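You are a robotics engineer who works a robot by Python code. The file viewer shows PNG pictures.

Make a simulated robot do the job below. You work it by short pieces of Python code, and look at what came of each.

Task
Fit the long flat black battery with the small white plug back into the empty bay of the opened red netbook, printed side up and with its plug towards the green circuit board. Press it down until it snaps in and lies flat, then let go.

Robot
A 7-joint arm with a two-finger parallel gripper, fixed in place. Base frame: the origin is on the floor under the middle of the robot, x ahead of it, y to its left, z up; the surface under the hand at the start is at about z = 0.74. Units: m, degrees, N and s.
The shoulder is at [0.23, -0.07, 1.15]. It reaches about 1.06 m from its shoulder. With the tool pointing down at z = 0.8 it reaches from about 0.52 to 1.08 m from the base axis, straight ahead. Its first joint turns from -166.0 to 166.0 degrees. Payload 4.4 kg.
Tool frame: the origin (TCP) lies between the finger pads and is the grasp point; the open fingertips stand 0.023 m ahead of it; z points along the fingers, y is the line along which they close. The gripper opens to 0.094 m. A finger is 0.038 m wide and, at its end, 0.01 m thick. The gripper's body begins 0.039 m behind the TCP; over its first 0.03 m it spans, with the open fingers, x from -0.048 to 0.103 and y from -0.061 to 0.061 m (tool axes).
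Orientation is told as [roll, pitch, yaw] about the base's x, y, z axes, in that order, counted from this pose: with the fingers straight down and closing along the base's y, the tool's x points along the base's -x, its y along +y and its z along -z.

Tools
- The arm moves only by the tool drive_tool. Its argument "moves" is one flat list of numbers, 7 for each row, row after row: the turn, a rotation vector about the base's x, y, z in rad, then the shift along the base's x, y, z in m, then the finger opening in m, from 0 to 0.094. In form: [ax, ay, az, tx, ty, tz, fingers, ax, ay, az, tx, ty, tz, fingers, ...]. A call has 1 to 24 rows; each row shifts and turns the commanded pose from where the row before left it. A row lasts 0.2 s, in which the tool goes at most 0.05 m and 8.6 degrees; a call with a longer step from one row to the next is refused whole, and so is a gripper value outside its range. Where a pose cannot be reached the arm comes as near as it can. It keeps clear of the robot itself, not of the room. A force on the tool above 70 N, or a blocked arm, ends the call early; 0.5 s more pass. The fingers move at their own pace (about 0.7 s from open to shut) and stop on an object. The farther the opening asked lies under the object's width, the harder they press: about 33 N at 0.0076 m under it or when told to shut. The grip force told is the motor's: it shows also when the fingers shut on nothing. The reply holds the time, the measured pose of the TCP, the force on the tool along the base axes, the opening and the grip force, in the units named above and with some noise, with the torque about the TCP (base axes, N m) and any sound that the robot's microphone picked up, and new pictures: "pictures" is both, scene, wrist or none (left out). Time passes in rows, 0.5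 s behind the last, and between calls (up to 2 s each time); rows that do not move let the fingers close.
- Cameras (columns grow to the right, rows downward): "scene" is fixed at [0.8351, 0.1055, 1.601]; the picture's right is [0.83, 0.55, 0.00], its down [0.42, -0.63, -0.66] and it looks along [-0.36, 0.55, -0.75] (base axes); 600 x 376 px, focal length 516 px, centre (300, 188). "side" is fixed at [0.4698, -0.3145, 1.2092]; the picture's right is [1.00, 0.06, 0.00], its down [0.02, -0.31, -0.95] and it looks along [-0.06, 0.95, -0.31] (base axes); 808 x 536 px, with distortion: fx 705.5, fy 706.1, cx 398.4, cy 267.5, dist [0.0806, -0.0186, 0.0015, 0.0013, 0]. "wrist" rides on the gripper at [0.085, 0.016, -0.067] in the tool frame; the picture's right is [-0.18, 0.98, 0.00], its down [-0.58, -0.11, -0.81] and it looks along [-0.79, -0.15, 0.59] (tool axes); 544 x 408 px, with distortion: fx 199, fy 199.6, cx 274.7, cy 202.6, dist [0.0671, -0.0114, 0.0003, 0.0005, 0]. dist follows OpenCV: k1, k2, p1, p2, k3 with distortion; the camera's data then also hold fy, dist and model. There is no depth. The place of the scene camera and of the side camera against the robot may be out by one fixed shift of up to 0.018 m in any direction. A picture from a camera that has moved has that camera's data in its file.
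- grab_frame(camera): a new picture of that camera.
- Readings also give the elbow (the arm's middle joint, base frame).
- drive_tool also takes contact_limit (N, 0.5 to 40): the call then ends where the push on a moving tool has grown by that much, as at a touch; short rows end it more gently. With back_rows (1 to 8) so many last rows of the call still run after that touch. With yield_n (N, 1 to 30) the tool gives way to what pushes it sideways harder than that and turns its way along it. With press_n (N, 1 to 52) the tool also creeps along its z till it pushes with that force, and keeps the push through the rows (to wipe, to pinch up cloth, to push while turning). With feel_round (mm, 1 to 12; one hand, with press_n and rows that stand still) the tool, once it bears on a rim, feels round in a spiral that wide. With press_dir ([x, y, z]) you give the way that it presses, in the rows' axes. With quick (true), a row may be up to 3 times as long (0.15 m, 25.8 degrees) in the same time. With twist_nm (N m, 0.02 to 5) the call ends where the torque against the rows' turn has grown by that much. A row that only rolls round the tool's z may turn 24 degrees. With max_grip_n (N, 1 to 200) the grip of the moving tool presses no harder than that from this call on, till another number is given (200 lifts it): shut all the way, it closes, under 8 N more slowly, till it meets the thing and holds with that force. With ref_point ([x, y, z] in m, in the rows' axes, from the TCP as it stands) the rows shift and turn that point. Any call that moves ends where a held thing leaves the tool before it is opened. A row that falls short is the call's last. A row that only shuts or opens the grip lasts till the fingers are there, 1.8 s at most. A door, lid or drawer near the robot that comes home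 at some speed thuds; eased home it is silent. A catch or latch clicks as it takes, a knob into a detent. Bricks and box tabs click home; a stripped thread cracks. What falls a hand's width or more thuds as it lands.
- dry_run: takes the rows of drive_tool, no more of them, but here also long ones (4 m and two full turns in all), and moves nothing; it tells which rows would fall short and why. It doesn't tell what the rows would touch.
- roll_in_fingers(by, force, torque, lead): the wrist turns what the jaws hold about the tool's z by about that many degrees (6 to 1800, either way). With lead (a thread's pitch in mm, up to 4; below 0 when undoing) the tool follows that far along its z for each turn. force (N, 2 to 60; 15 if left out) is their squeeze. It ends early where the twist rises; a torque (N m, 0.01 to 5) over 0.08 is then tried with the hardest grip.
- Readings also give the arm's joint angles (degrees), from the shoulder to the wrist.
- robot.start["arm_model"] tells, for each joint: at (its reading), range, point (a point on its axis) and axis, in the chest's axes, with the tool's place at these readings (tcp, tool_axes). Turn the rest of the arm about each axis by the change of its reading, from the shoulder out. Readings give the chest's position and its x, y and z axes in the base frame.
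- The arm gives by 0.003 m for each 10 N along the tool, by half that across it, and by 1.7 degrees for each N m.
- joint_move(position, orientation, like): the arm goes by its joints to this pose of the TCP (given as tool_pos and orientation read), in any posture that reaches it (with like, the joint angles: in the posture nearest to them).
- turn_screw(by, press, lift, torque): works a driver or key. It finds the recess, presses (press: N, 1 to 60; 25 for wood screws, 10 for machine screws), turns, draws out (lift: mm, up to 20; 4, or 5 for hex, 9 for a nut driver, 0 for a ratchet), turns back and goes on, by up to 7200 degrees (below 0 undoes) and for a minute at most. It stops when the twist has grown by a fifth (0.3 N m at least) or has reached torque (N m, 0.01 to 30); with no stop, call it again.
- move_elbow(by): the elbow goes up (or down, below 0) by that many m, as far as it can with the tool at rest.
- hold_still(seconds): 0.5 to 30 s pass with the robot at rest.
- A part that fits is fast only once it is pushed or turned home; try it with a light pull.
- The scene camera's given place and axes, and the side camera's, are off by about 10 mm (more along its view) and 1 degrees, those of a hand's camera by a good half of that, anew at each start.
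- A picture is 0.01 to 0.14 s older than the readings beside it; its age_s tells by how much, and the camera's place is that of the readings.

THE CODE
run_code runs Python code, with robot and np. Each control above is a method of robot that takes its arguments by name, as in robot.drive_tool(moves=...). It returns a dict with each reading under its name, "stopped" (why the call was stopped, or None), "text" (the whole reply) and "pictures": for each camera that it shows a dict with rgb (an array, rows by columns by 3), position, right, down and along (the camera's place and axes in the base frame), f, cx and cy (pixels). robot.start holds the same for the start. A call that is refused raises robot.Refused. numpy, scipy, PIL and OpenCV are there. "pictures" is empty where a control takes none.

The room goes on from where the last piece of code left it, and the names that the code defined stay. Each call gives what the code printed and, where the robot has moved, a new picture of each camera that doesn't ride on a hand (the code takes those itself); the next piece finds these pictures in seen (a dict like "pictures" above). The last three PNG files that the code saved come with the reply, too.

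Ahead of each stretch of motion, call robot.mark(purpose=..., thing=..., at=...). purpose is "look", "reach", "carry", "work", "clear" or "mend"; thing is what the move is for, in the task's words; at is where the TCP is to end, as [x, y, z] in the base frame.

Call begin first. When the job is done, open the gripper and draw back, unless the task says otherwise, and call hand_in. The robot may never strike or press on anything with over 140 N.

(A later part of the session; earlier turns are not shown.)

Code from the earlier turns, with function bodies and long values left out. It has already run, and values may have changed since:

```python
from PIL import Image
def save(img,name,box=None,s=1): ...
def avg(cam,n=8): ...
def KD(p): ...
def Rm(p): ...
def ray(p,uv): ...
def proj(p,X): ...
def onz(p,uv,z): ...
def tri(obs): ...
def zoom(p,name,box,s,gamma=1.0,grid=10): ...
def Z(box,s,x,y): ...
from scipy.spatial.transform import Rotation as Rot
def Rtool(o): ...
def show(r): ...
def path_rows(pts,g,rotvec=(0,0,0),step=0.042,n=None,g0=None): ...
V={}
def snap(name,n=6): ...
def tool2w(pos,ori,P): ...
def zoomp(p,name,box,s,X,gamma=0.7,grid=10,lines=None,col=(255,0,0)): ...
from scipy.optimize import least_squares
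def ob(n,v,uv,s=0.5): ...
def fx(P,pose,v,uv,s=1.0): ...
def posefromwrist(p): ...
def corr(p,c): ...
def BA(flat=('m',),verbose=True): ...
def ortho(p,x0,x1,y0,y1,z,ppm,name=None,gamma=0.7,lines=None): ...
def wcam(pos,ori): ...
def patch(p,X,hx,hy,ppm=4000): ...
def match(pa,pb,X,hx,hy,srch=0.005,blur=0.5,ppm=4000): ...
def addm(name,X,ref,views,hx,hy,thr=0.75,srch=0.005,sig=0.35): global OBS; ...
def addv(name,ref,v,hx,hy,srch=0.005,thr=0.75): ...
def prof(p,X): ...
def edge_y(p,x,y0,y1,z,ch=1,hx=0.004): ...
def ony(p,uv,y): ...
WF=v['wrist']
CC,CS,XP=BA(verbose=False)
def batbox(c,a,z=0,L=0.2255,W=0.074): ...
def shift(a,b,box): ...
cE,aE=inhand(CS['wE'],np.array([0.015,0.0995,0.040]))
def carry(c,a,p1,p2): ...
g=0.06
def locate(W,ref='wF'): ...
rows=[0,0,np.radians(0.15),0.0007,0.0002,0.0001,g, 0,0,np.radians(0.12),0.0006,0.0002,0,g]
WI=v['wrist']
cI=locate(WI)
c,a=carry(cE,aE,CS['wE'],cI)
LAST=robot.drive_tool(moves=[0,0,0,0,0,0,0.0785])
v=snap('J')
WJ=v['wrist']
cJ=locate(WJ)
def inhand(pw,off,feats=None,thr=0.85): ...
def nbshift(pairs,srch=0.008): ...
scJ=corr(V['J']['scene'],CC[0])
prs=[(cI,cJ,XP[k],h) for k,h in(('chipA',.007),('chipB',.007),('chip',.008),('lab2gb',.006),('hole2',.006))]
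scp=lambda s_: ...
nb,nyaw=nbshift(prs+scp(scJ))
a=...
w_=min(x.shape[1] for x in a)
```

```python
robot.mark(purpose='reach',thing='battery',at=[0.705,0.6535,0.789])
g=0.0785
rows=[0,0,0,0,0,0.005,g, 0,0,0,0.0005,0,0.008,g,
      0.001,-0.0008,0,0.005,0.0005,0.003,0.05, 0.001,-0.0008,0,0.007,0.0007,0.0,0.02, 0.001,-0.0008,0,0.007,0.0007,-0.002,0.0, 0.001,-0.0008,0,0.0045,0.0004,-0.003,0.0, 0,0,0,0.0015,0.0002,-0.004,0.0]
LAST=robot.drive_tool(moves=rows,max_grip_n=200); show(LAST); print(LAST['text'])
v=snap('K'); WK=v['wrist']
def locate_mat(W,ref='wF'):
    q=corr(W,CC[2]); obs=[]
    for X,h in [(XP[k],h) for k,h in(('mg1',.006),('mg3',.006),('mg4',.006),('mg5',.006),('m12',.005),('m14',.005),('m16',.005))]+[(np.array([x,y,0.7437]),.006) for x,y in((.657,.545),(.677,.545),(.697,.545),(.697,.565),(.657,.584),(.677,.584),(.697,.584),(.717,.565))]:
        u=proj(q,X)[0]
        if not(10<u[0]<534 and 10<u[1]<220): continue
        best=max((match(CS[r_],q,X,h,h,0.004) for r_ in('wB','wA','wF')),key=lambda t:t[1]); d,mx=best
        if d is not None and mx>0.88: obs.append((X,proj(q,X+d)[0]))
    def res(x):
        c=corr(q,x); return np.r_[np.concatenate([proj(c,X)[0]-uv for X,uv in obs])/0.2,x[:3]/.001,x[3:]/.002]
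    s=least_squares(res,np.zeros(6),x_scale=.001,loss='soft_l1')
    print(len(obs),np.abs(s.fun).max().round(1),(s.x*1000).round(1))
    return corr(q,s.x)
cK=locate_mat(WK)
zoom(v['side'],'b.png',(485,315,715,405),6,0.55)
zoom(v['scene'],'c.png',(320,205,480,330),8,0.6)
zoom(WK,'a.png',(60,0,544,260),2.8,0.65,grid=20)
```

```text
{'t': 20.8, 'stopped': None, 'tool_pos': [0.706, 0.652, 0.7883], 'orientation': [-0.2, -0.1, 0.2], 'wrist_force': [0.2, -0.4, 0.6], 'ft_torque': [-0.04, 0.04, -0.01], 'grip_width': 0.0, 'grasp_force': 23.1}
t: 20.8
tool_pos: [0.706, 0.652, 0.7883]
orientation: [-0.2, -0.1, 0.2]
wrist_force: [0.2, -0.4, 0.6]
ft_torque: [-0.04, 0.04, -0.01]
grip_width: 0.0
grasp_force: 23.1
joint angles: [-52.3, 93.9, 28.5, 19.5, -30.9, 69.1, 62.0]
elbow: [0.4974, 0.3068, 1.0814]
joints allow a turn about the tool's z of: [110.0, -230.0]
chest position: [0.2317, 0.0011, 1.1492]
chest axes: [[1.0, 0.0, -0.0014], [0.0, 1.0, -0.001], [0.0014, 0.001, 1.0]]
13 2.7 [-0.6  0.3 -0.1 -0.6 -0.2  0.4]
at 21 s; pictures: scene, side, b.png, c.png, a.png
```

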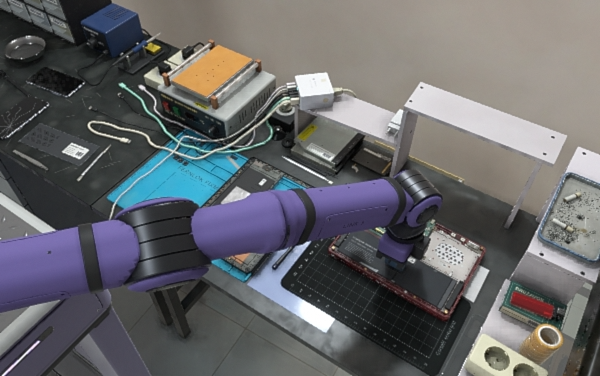

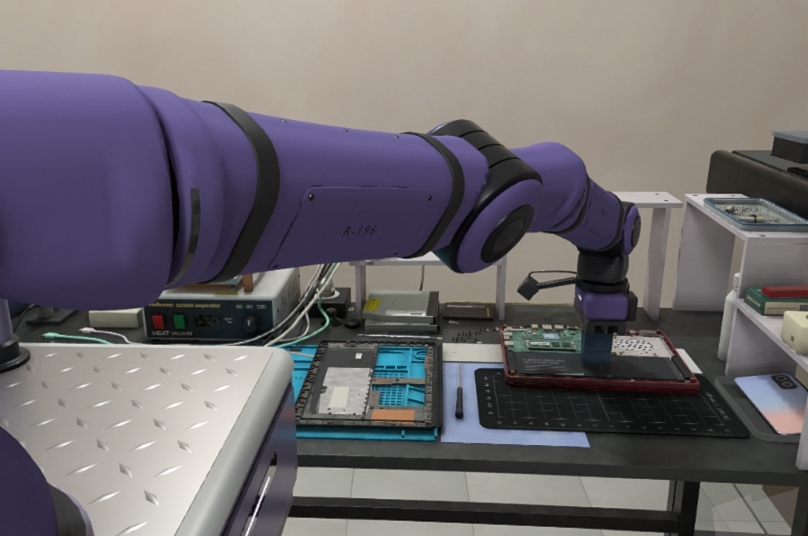

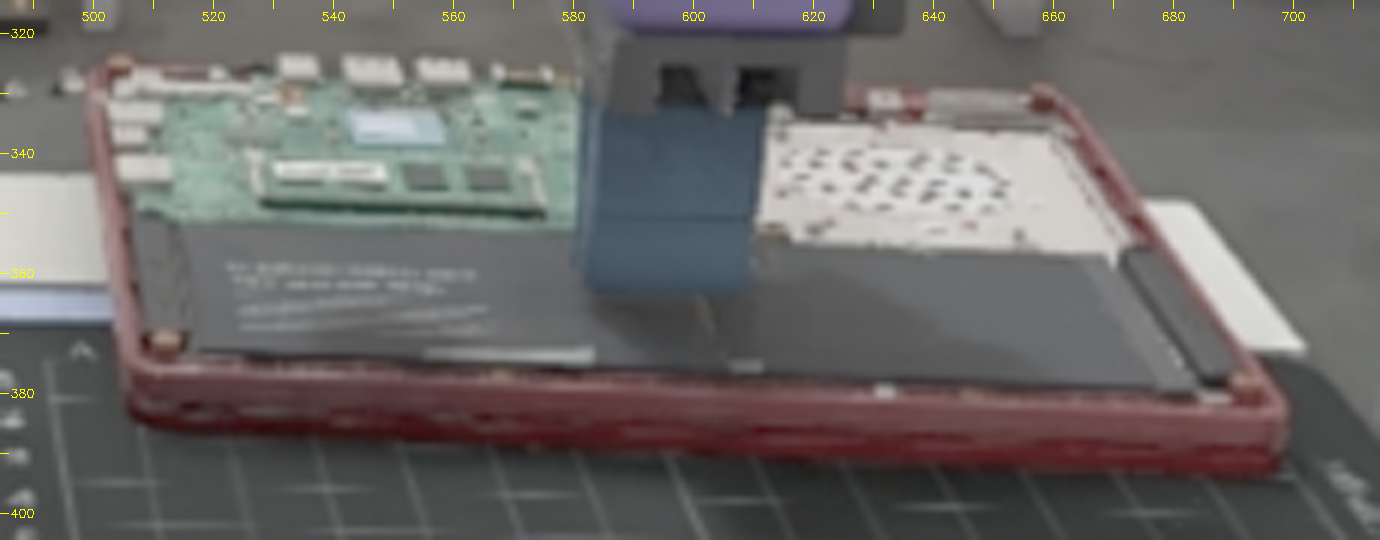

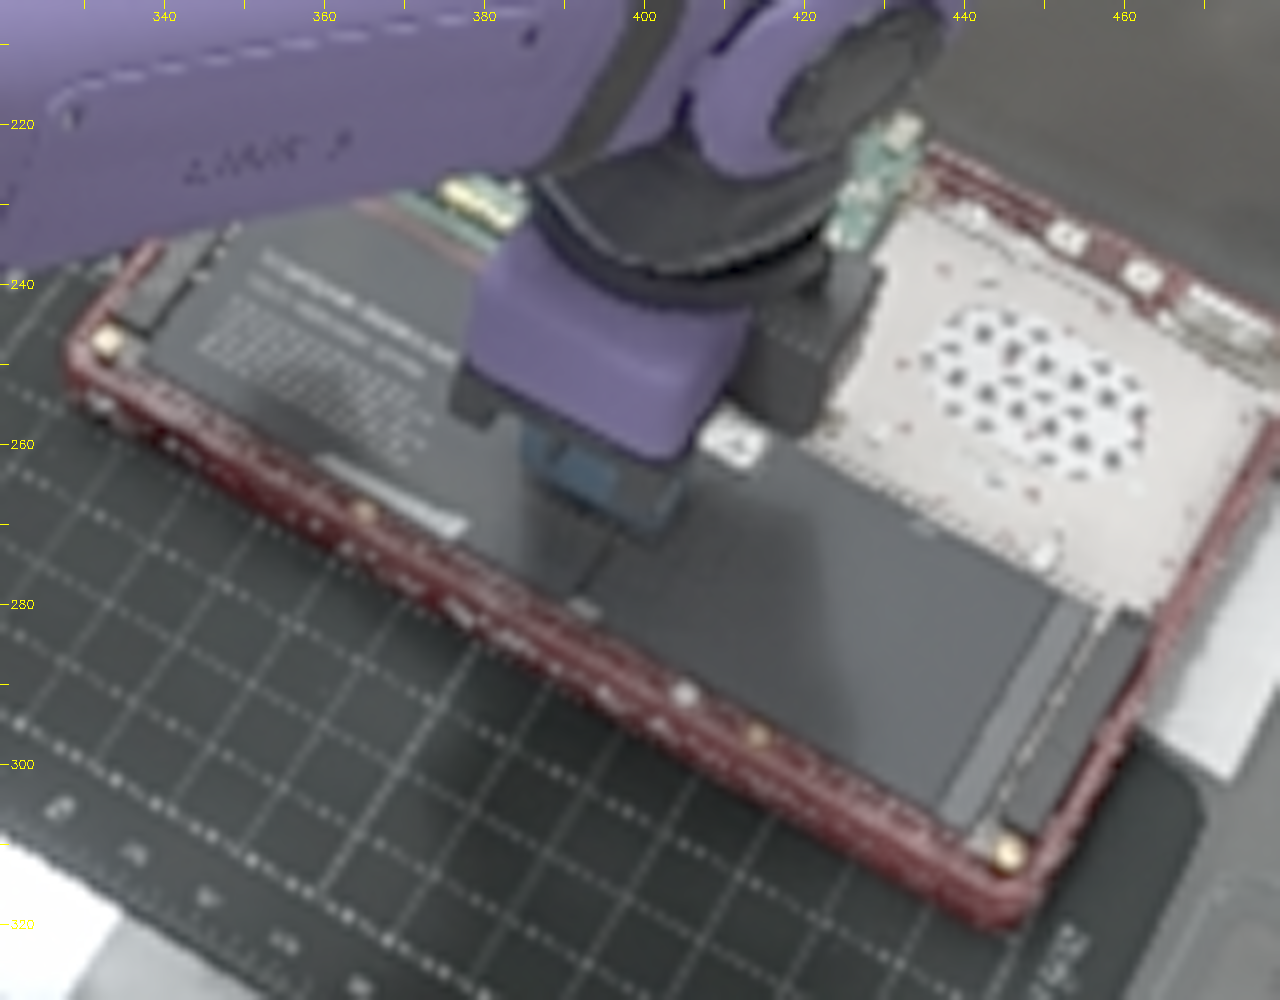

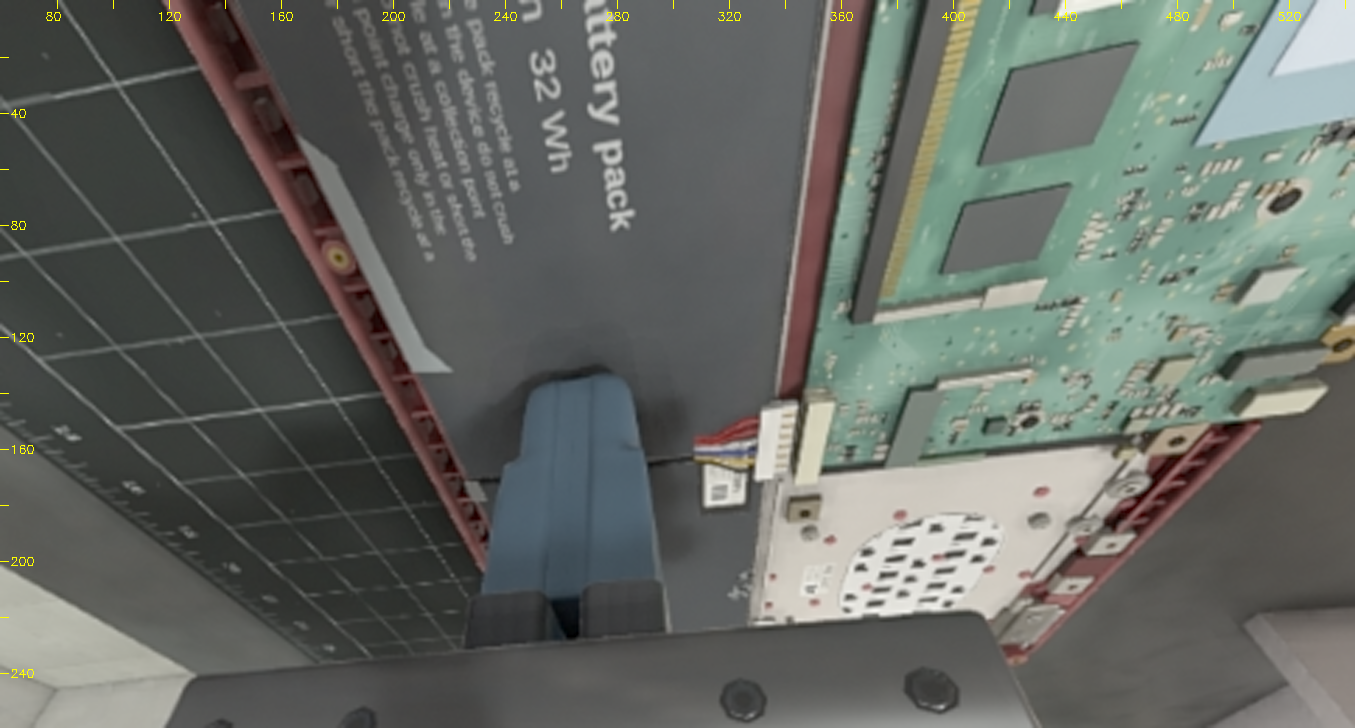

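```python
robot.mark(purpose='work',thing='battery',at=[0.7055,0.653,0.783])
rows=[0,0,0,-0.0003,0.0008,-0.003,0.0]+[0,0,0,0,0,-0.002,0.0]*6
LAST=robot.drive_tool(moves=rows,contact_limit=25); print(LAST['text'])
v=snap('L'); WL=v['wrist']
zoom(v['side'],'b.png',(485,315,715,405),6,0.55)
zoom(WL,'a.png',(60,0,544,260),2.8,0.65,grid=20)
```

```text
t: 22.8
tool_pos: [0.7058, 0.6536, 0.785]
orientation: [0.3, -0.1, 0.2]
wrist_force: [-1.6, 0.0, 17.2]
ft_torque: [0.0, 0.21, 0.0]
grip_width: 0.0
grasp_force: 23.6
joint angles: [-54.2, 97.9, 29.1, 10.6, -30.3, 72.5, 59.4]
elbow: [0.4801, 0.3151, 1.0483]
joints allow a turn about the tool's z of: [0.0, 0.0]
chest position: [0.2311, 0.0005, 1.1493]
chest axes: [[1.0, 0.0, -0.0009], [0.0, 1.0, -0.0005], [0.0009, 0.0005, 1.0]]
heard: snap
at 23 s; pictures: scene, side, b.png, a.png
```

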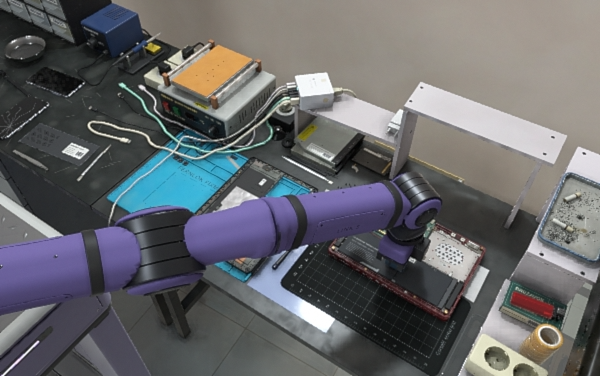

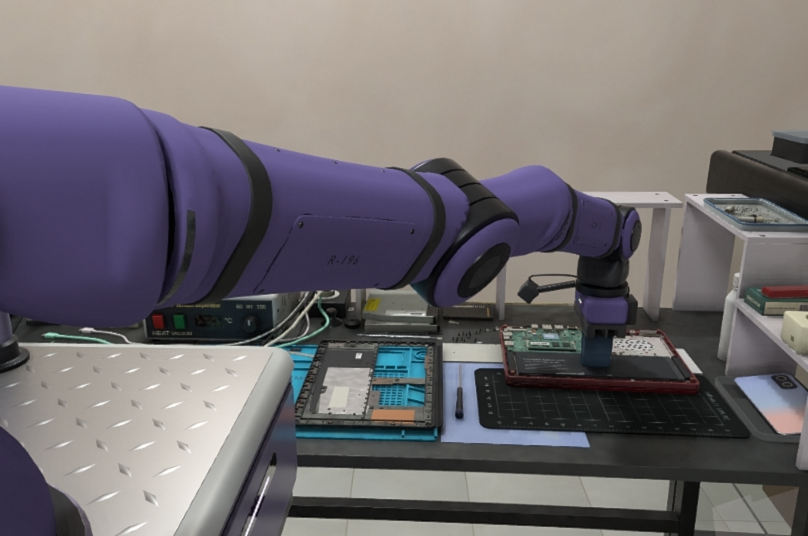

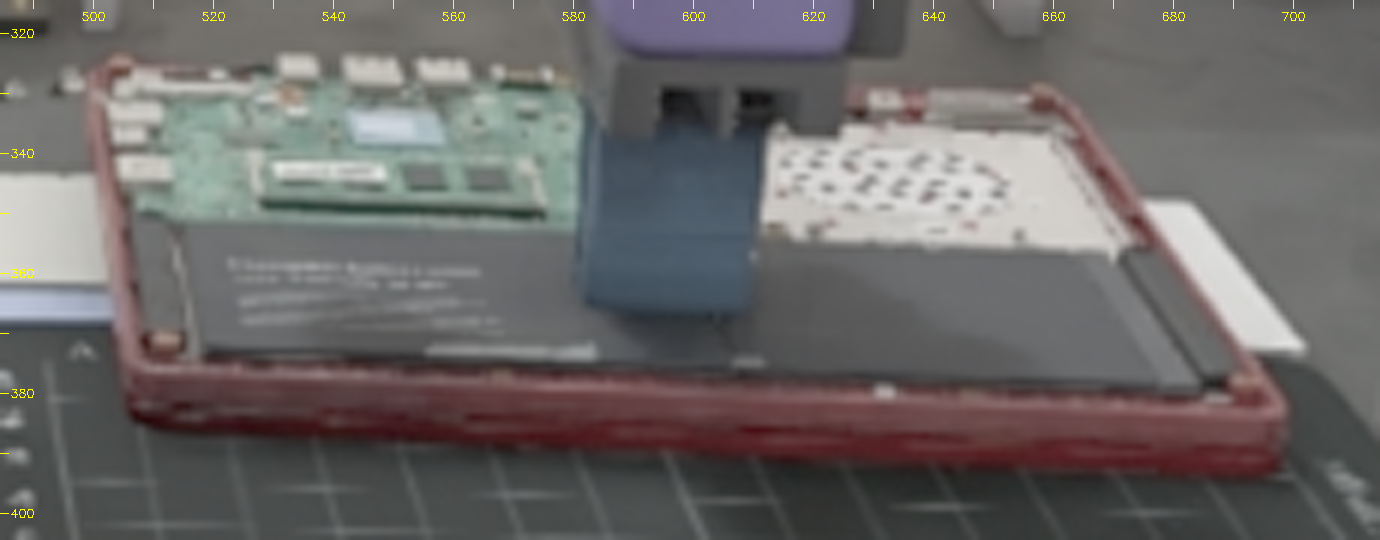

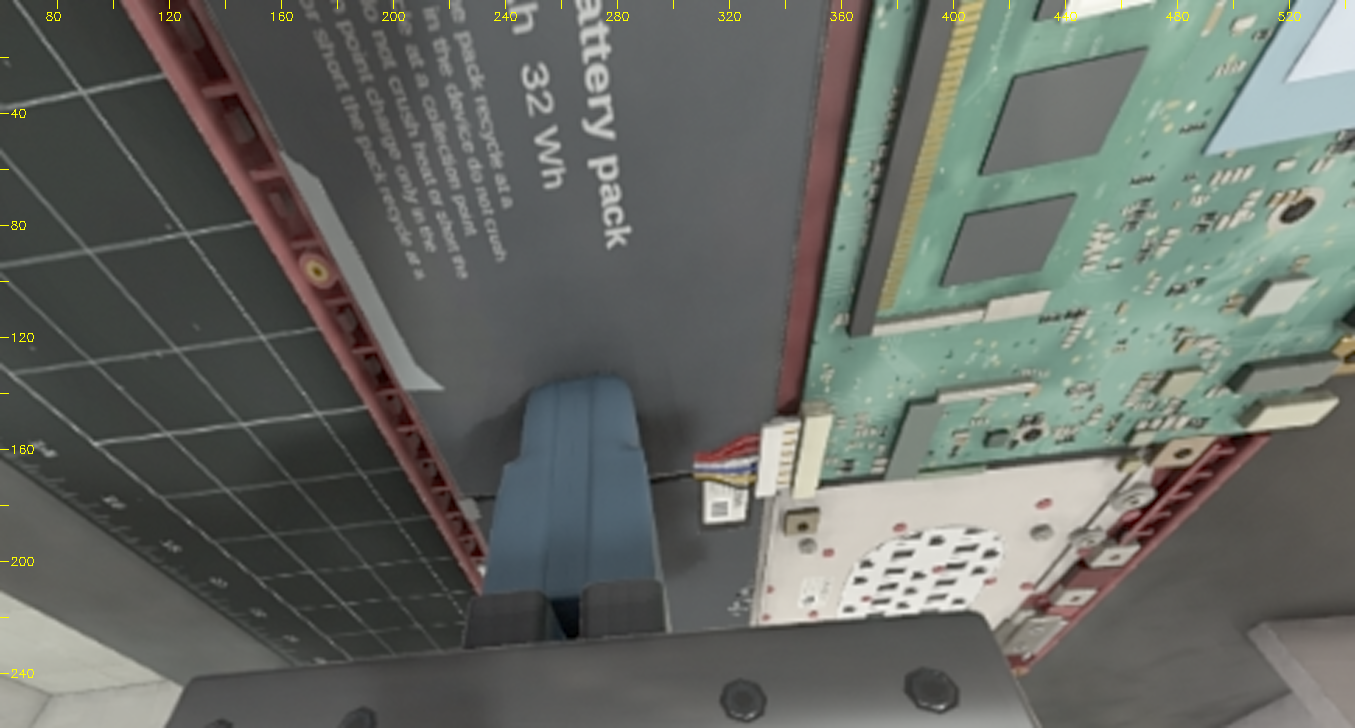

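```python
cL=locate_mat(WL)
F2=(([0.630,0.459,0.7482],.008,.008),([0.633,0.437,0.7482],.007,.008),([0.7023,0.4815,0.7483],.008,.006),([0.652,0.4235,0.7482],.007,.003),([0.745,0.486,0.7482],.009,.003))
print(inhand(cK,np.array([0.0263,0.1986,0.013]),F2,0.8))
print(inhand(cL,np.array([0.027,0.1988,0.013]),F2,0.8))
# battery's far top edge against the netbook's own axes, seen by the two fixed cameras
for k in 'KL':
    sd_=corr(V[k]['side'],CC[1]); sc_=corr(V[k]['scene'],CC[0])
    t=np.tan(np.radians(-1.41))
    print(k,'side',[round((float(edge_y(sd_,x,0.684+t*(x-.706),0.696+t*(x-.706),0.7612))-t*(x-.706))*1000,1) for x in (.605,.62,.64,.66,.76,.79,.805)],
      'scene',[round((float(edge_y(sc_,x,0.686+t*(x-.706),0.694+t*(x-.706),0.7612))-t*(x-.706))*1000,1) for x in (.76,.79,.805)])
zoom(V['L']['scene'],'c.png',(320,205,480,330),8,0.6)
r=robot.dry_run(moves=[0,0,0,0,0,0.02,0.0, 0,0,0,-0.03,-0.04,0.06,0.05, 0,0,0,-0.07,-0.08,0.05,0.094]); print(r['text'])
```

```text
13 1.6 [-0.5  0.2  0.8 -0.3 -1.8  2. ]
5 [0.99, 0.91, 0.98, 0.98, 0.93] [ 0.1  0.9 -0.7 -0.6  0.   0.2  0.4 -0.6  0.4 -0.  -2.1  0.2]
(array([0.70496225, 0.65350399, 0.76081797]), array([-1.21024579,  0.09487017, -1.22209375]))
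5 [0.99, 0.9, 0.98, 0.97, 0.86] [ 0.3  0.8 -0.7 -0.5 -0.1  0.   0.4 -0.4  0.4  0.1 -1.7  0.1]
(array([0.70565204, 0.6544423 , 0.7612855 ]), array([-0.961922  ,  0.04658597, -1.24802049]))
K side [np.float64(688.6), np.float64(694.6), np.float64(693.6), np.float64(694.5), np.float64(688.0), np.float64(687.8), np.float64(687.2)] scene [np.float64(688.3), np.float64(688.3), np.float64(689.2)]
L side [np.float64(688.3), np.float64(694.5), np.float64(693.6), np.float64(694.5), np.float64(689.2), np.float64(689.1), np.float64(689.2)] scene [np.float64(690.9), np.float64(690.8), np.float64(690.3)]
every row is in reach
at 23 s; pictures: scene, side, c.png
```

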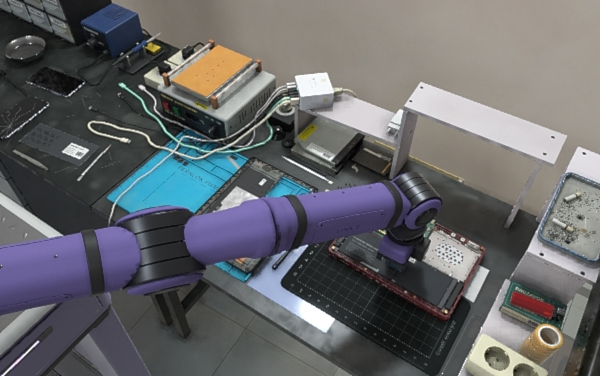

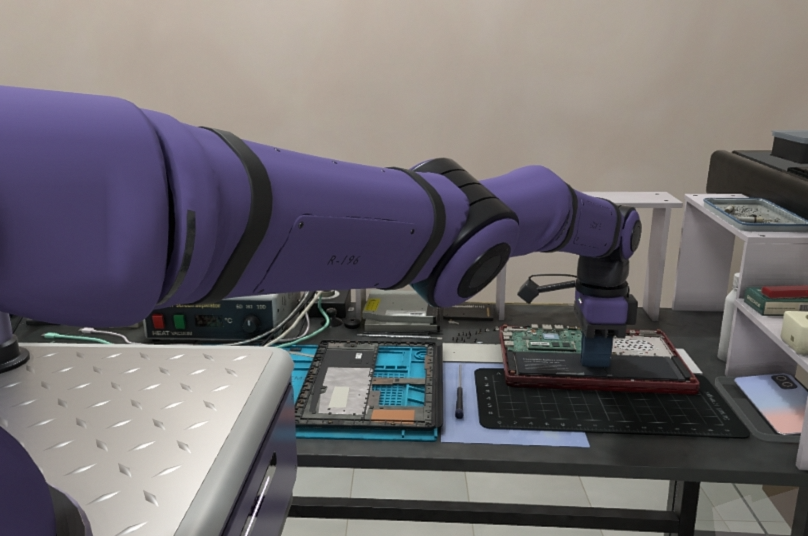

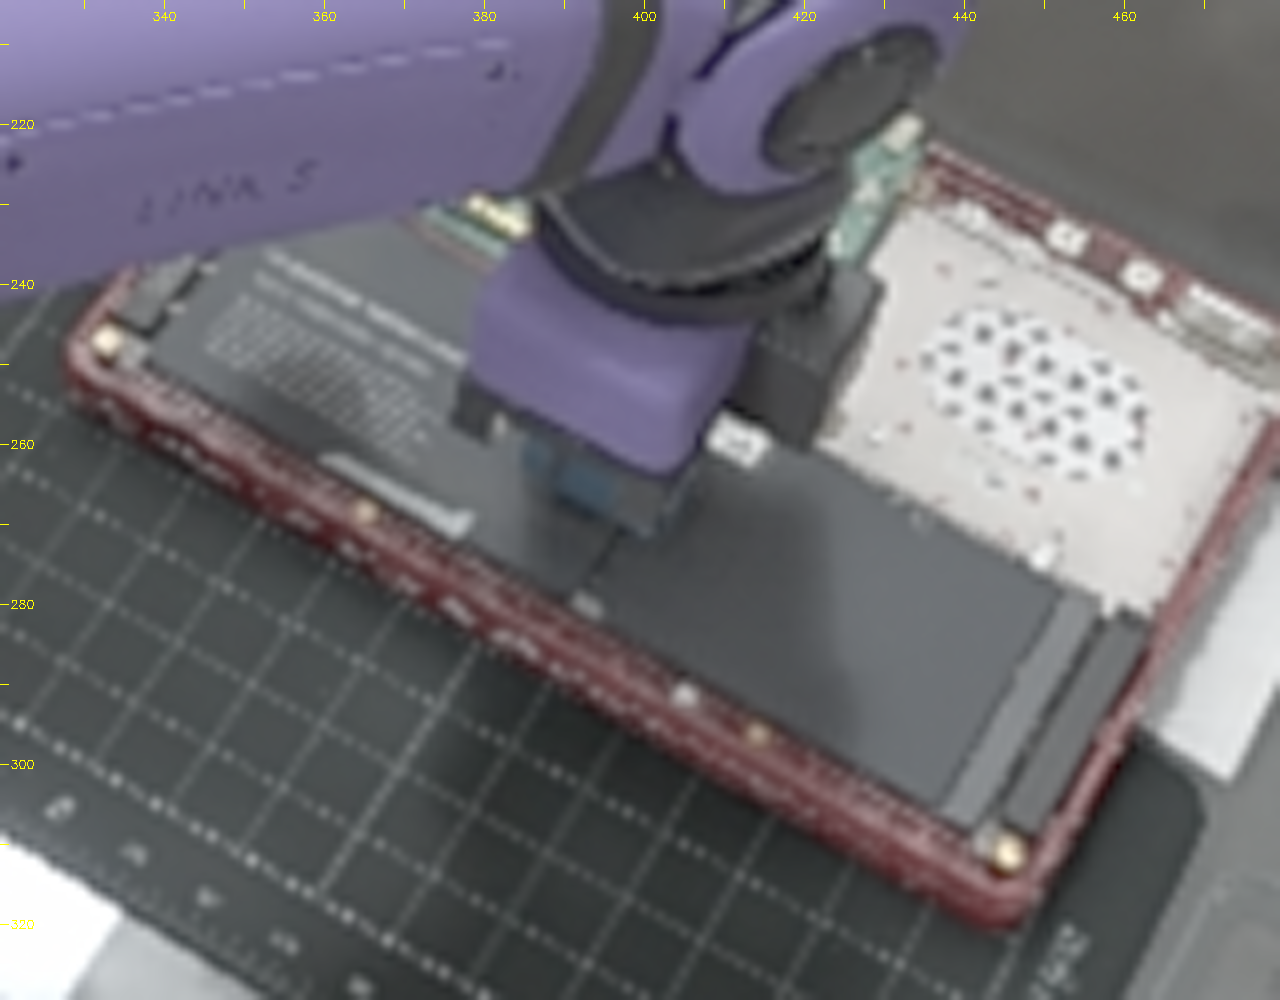

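```python
robot.mark(purpose='clear',thing='battery',at=[0.60,0.53,0.90])
p0=np.array([0.7055,0.653,0.7735])
rows=[0,0,0,0,0,0.008,0.0, 0,0,0,0,0,0.016,0.0]
p1=p0+[0,0,0.024]
rows+=path_rows([p1,p1+[-0.005,-0.005,0.06],[0.60,0.53,0.90]],0.094,g0=0.0,n=8)
LAST=robot.drive_tool(moves=rows); print(LAST['text'])
v=snap('M',8); WM=v['wrist']
zoom(v['side'],'b.png',(485,315,715,405),6,0.6)
zoom(v['scene'],'c.png',(320,185,500,330),7,0.7)
zoom(WM,'a.png',(240,0,544,240),4,0.7,grid=20)
```

```text
t: 26.0
tool_pos: [0.5984, 0.5323, 0.9034]
orientation: [0.0, -0.4, 0.4]
wrist_force: [-0.1, 0.0, 0.1]
ft_torque: [0.02, 0.02, -0.01]
grip_width: 0.0938
grasp_force: 0.0
joint angles: [-39.2, 60.8, 31.4, 84.6, -40.0, 45.8, 85.8]
elbow: [0.545, 0.2138, 1.3457]
joints allow a turn about the tool's z of: [150.0, -270.0]
chest position: [0.2316, 0.0008, 1.1492]
chest axes: [[1.0, 0.0, -0.0013], [0.0, 1.0, -0.0008], [0.0013, 0.0008, 1.0]]
at 26 s; pictures: scene, side, b.png, c.png, a.png
```

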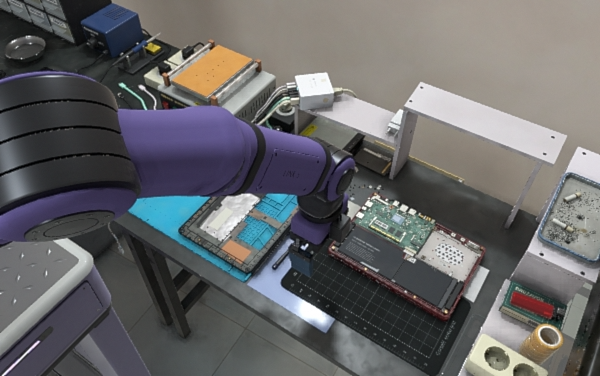

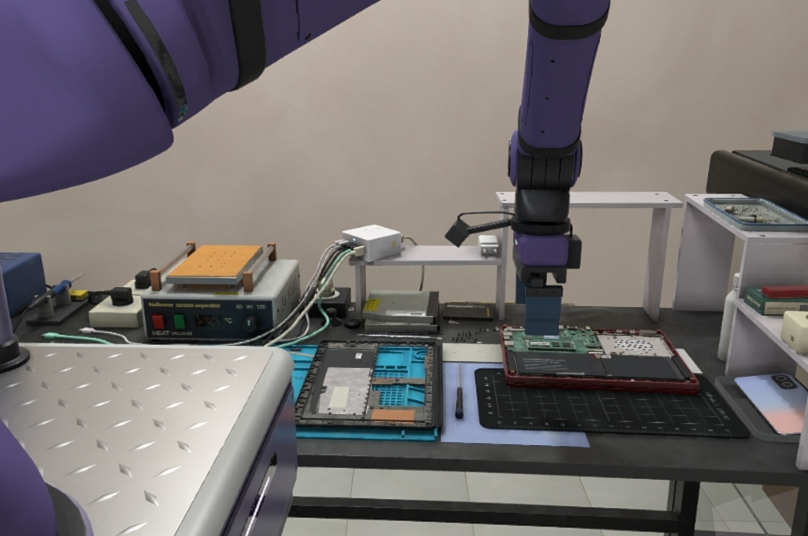

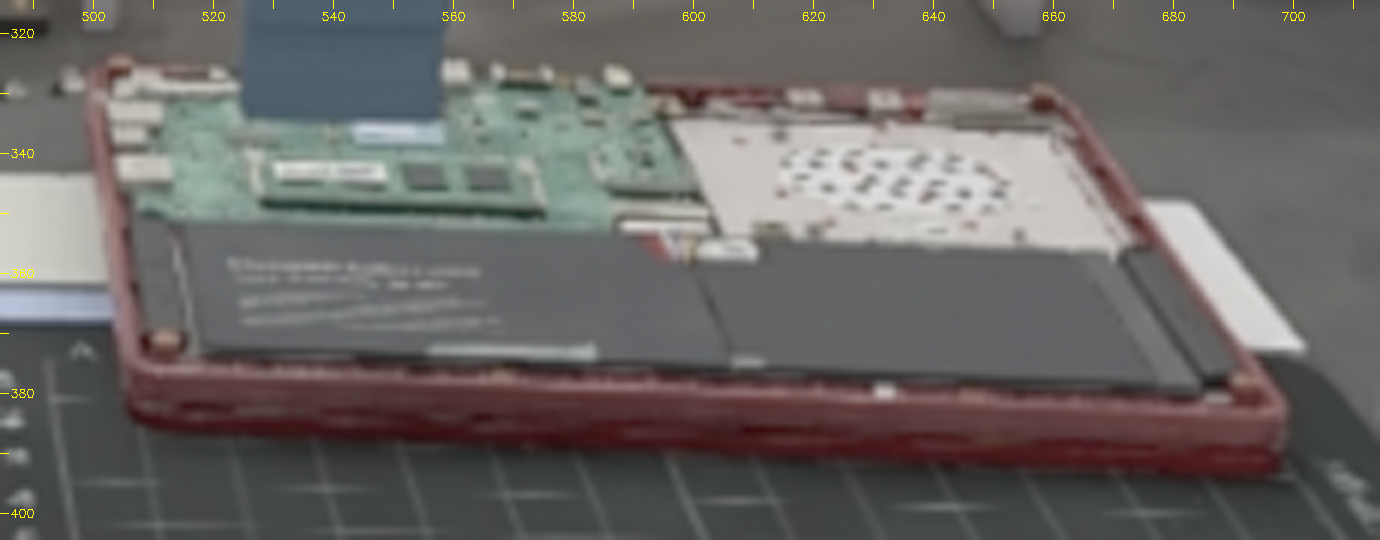

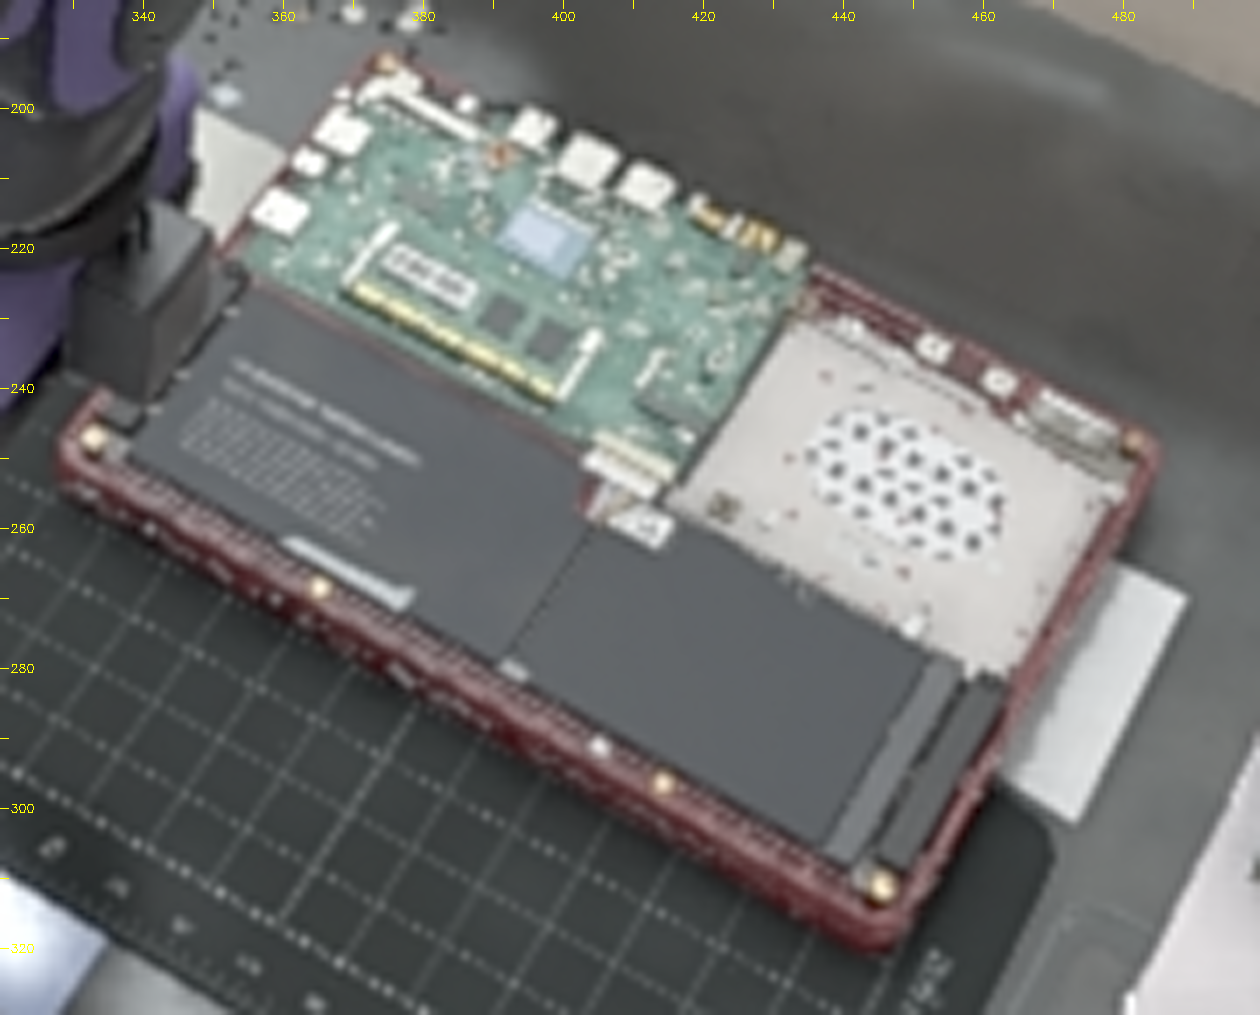

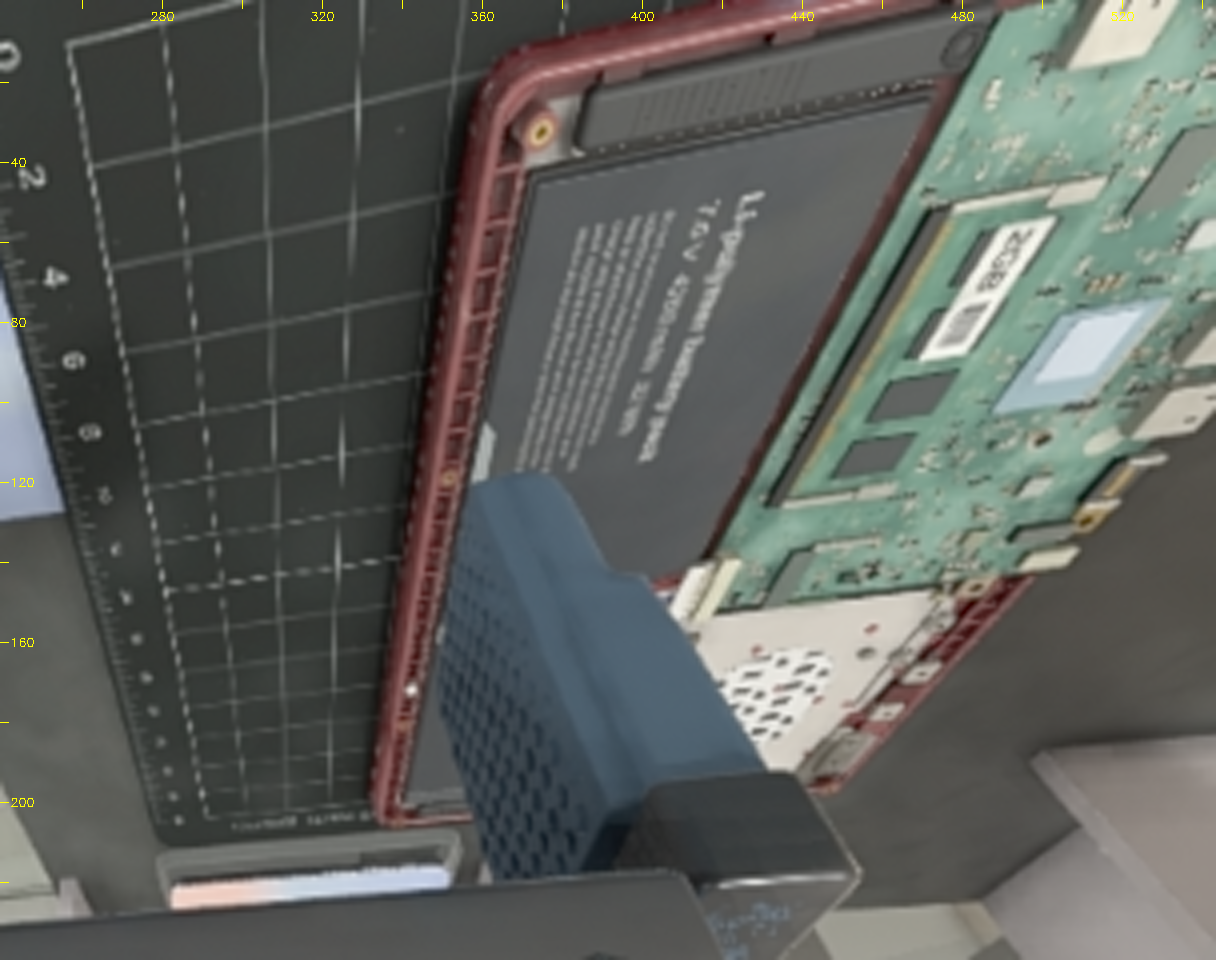

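Request:
hand_in()

```text
Handed in.
```

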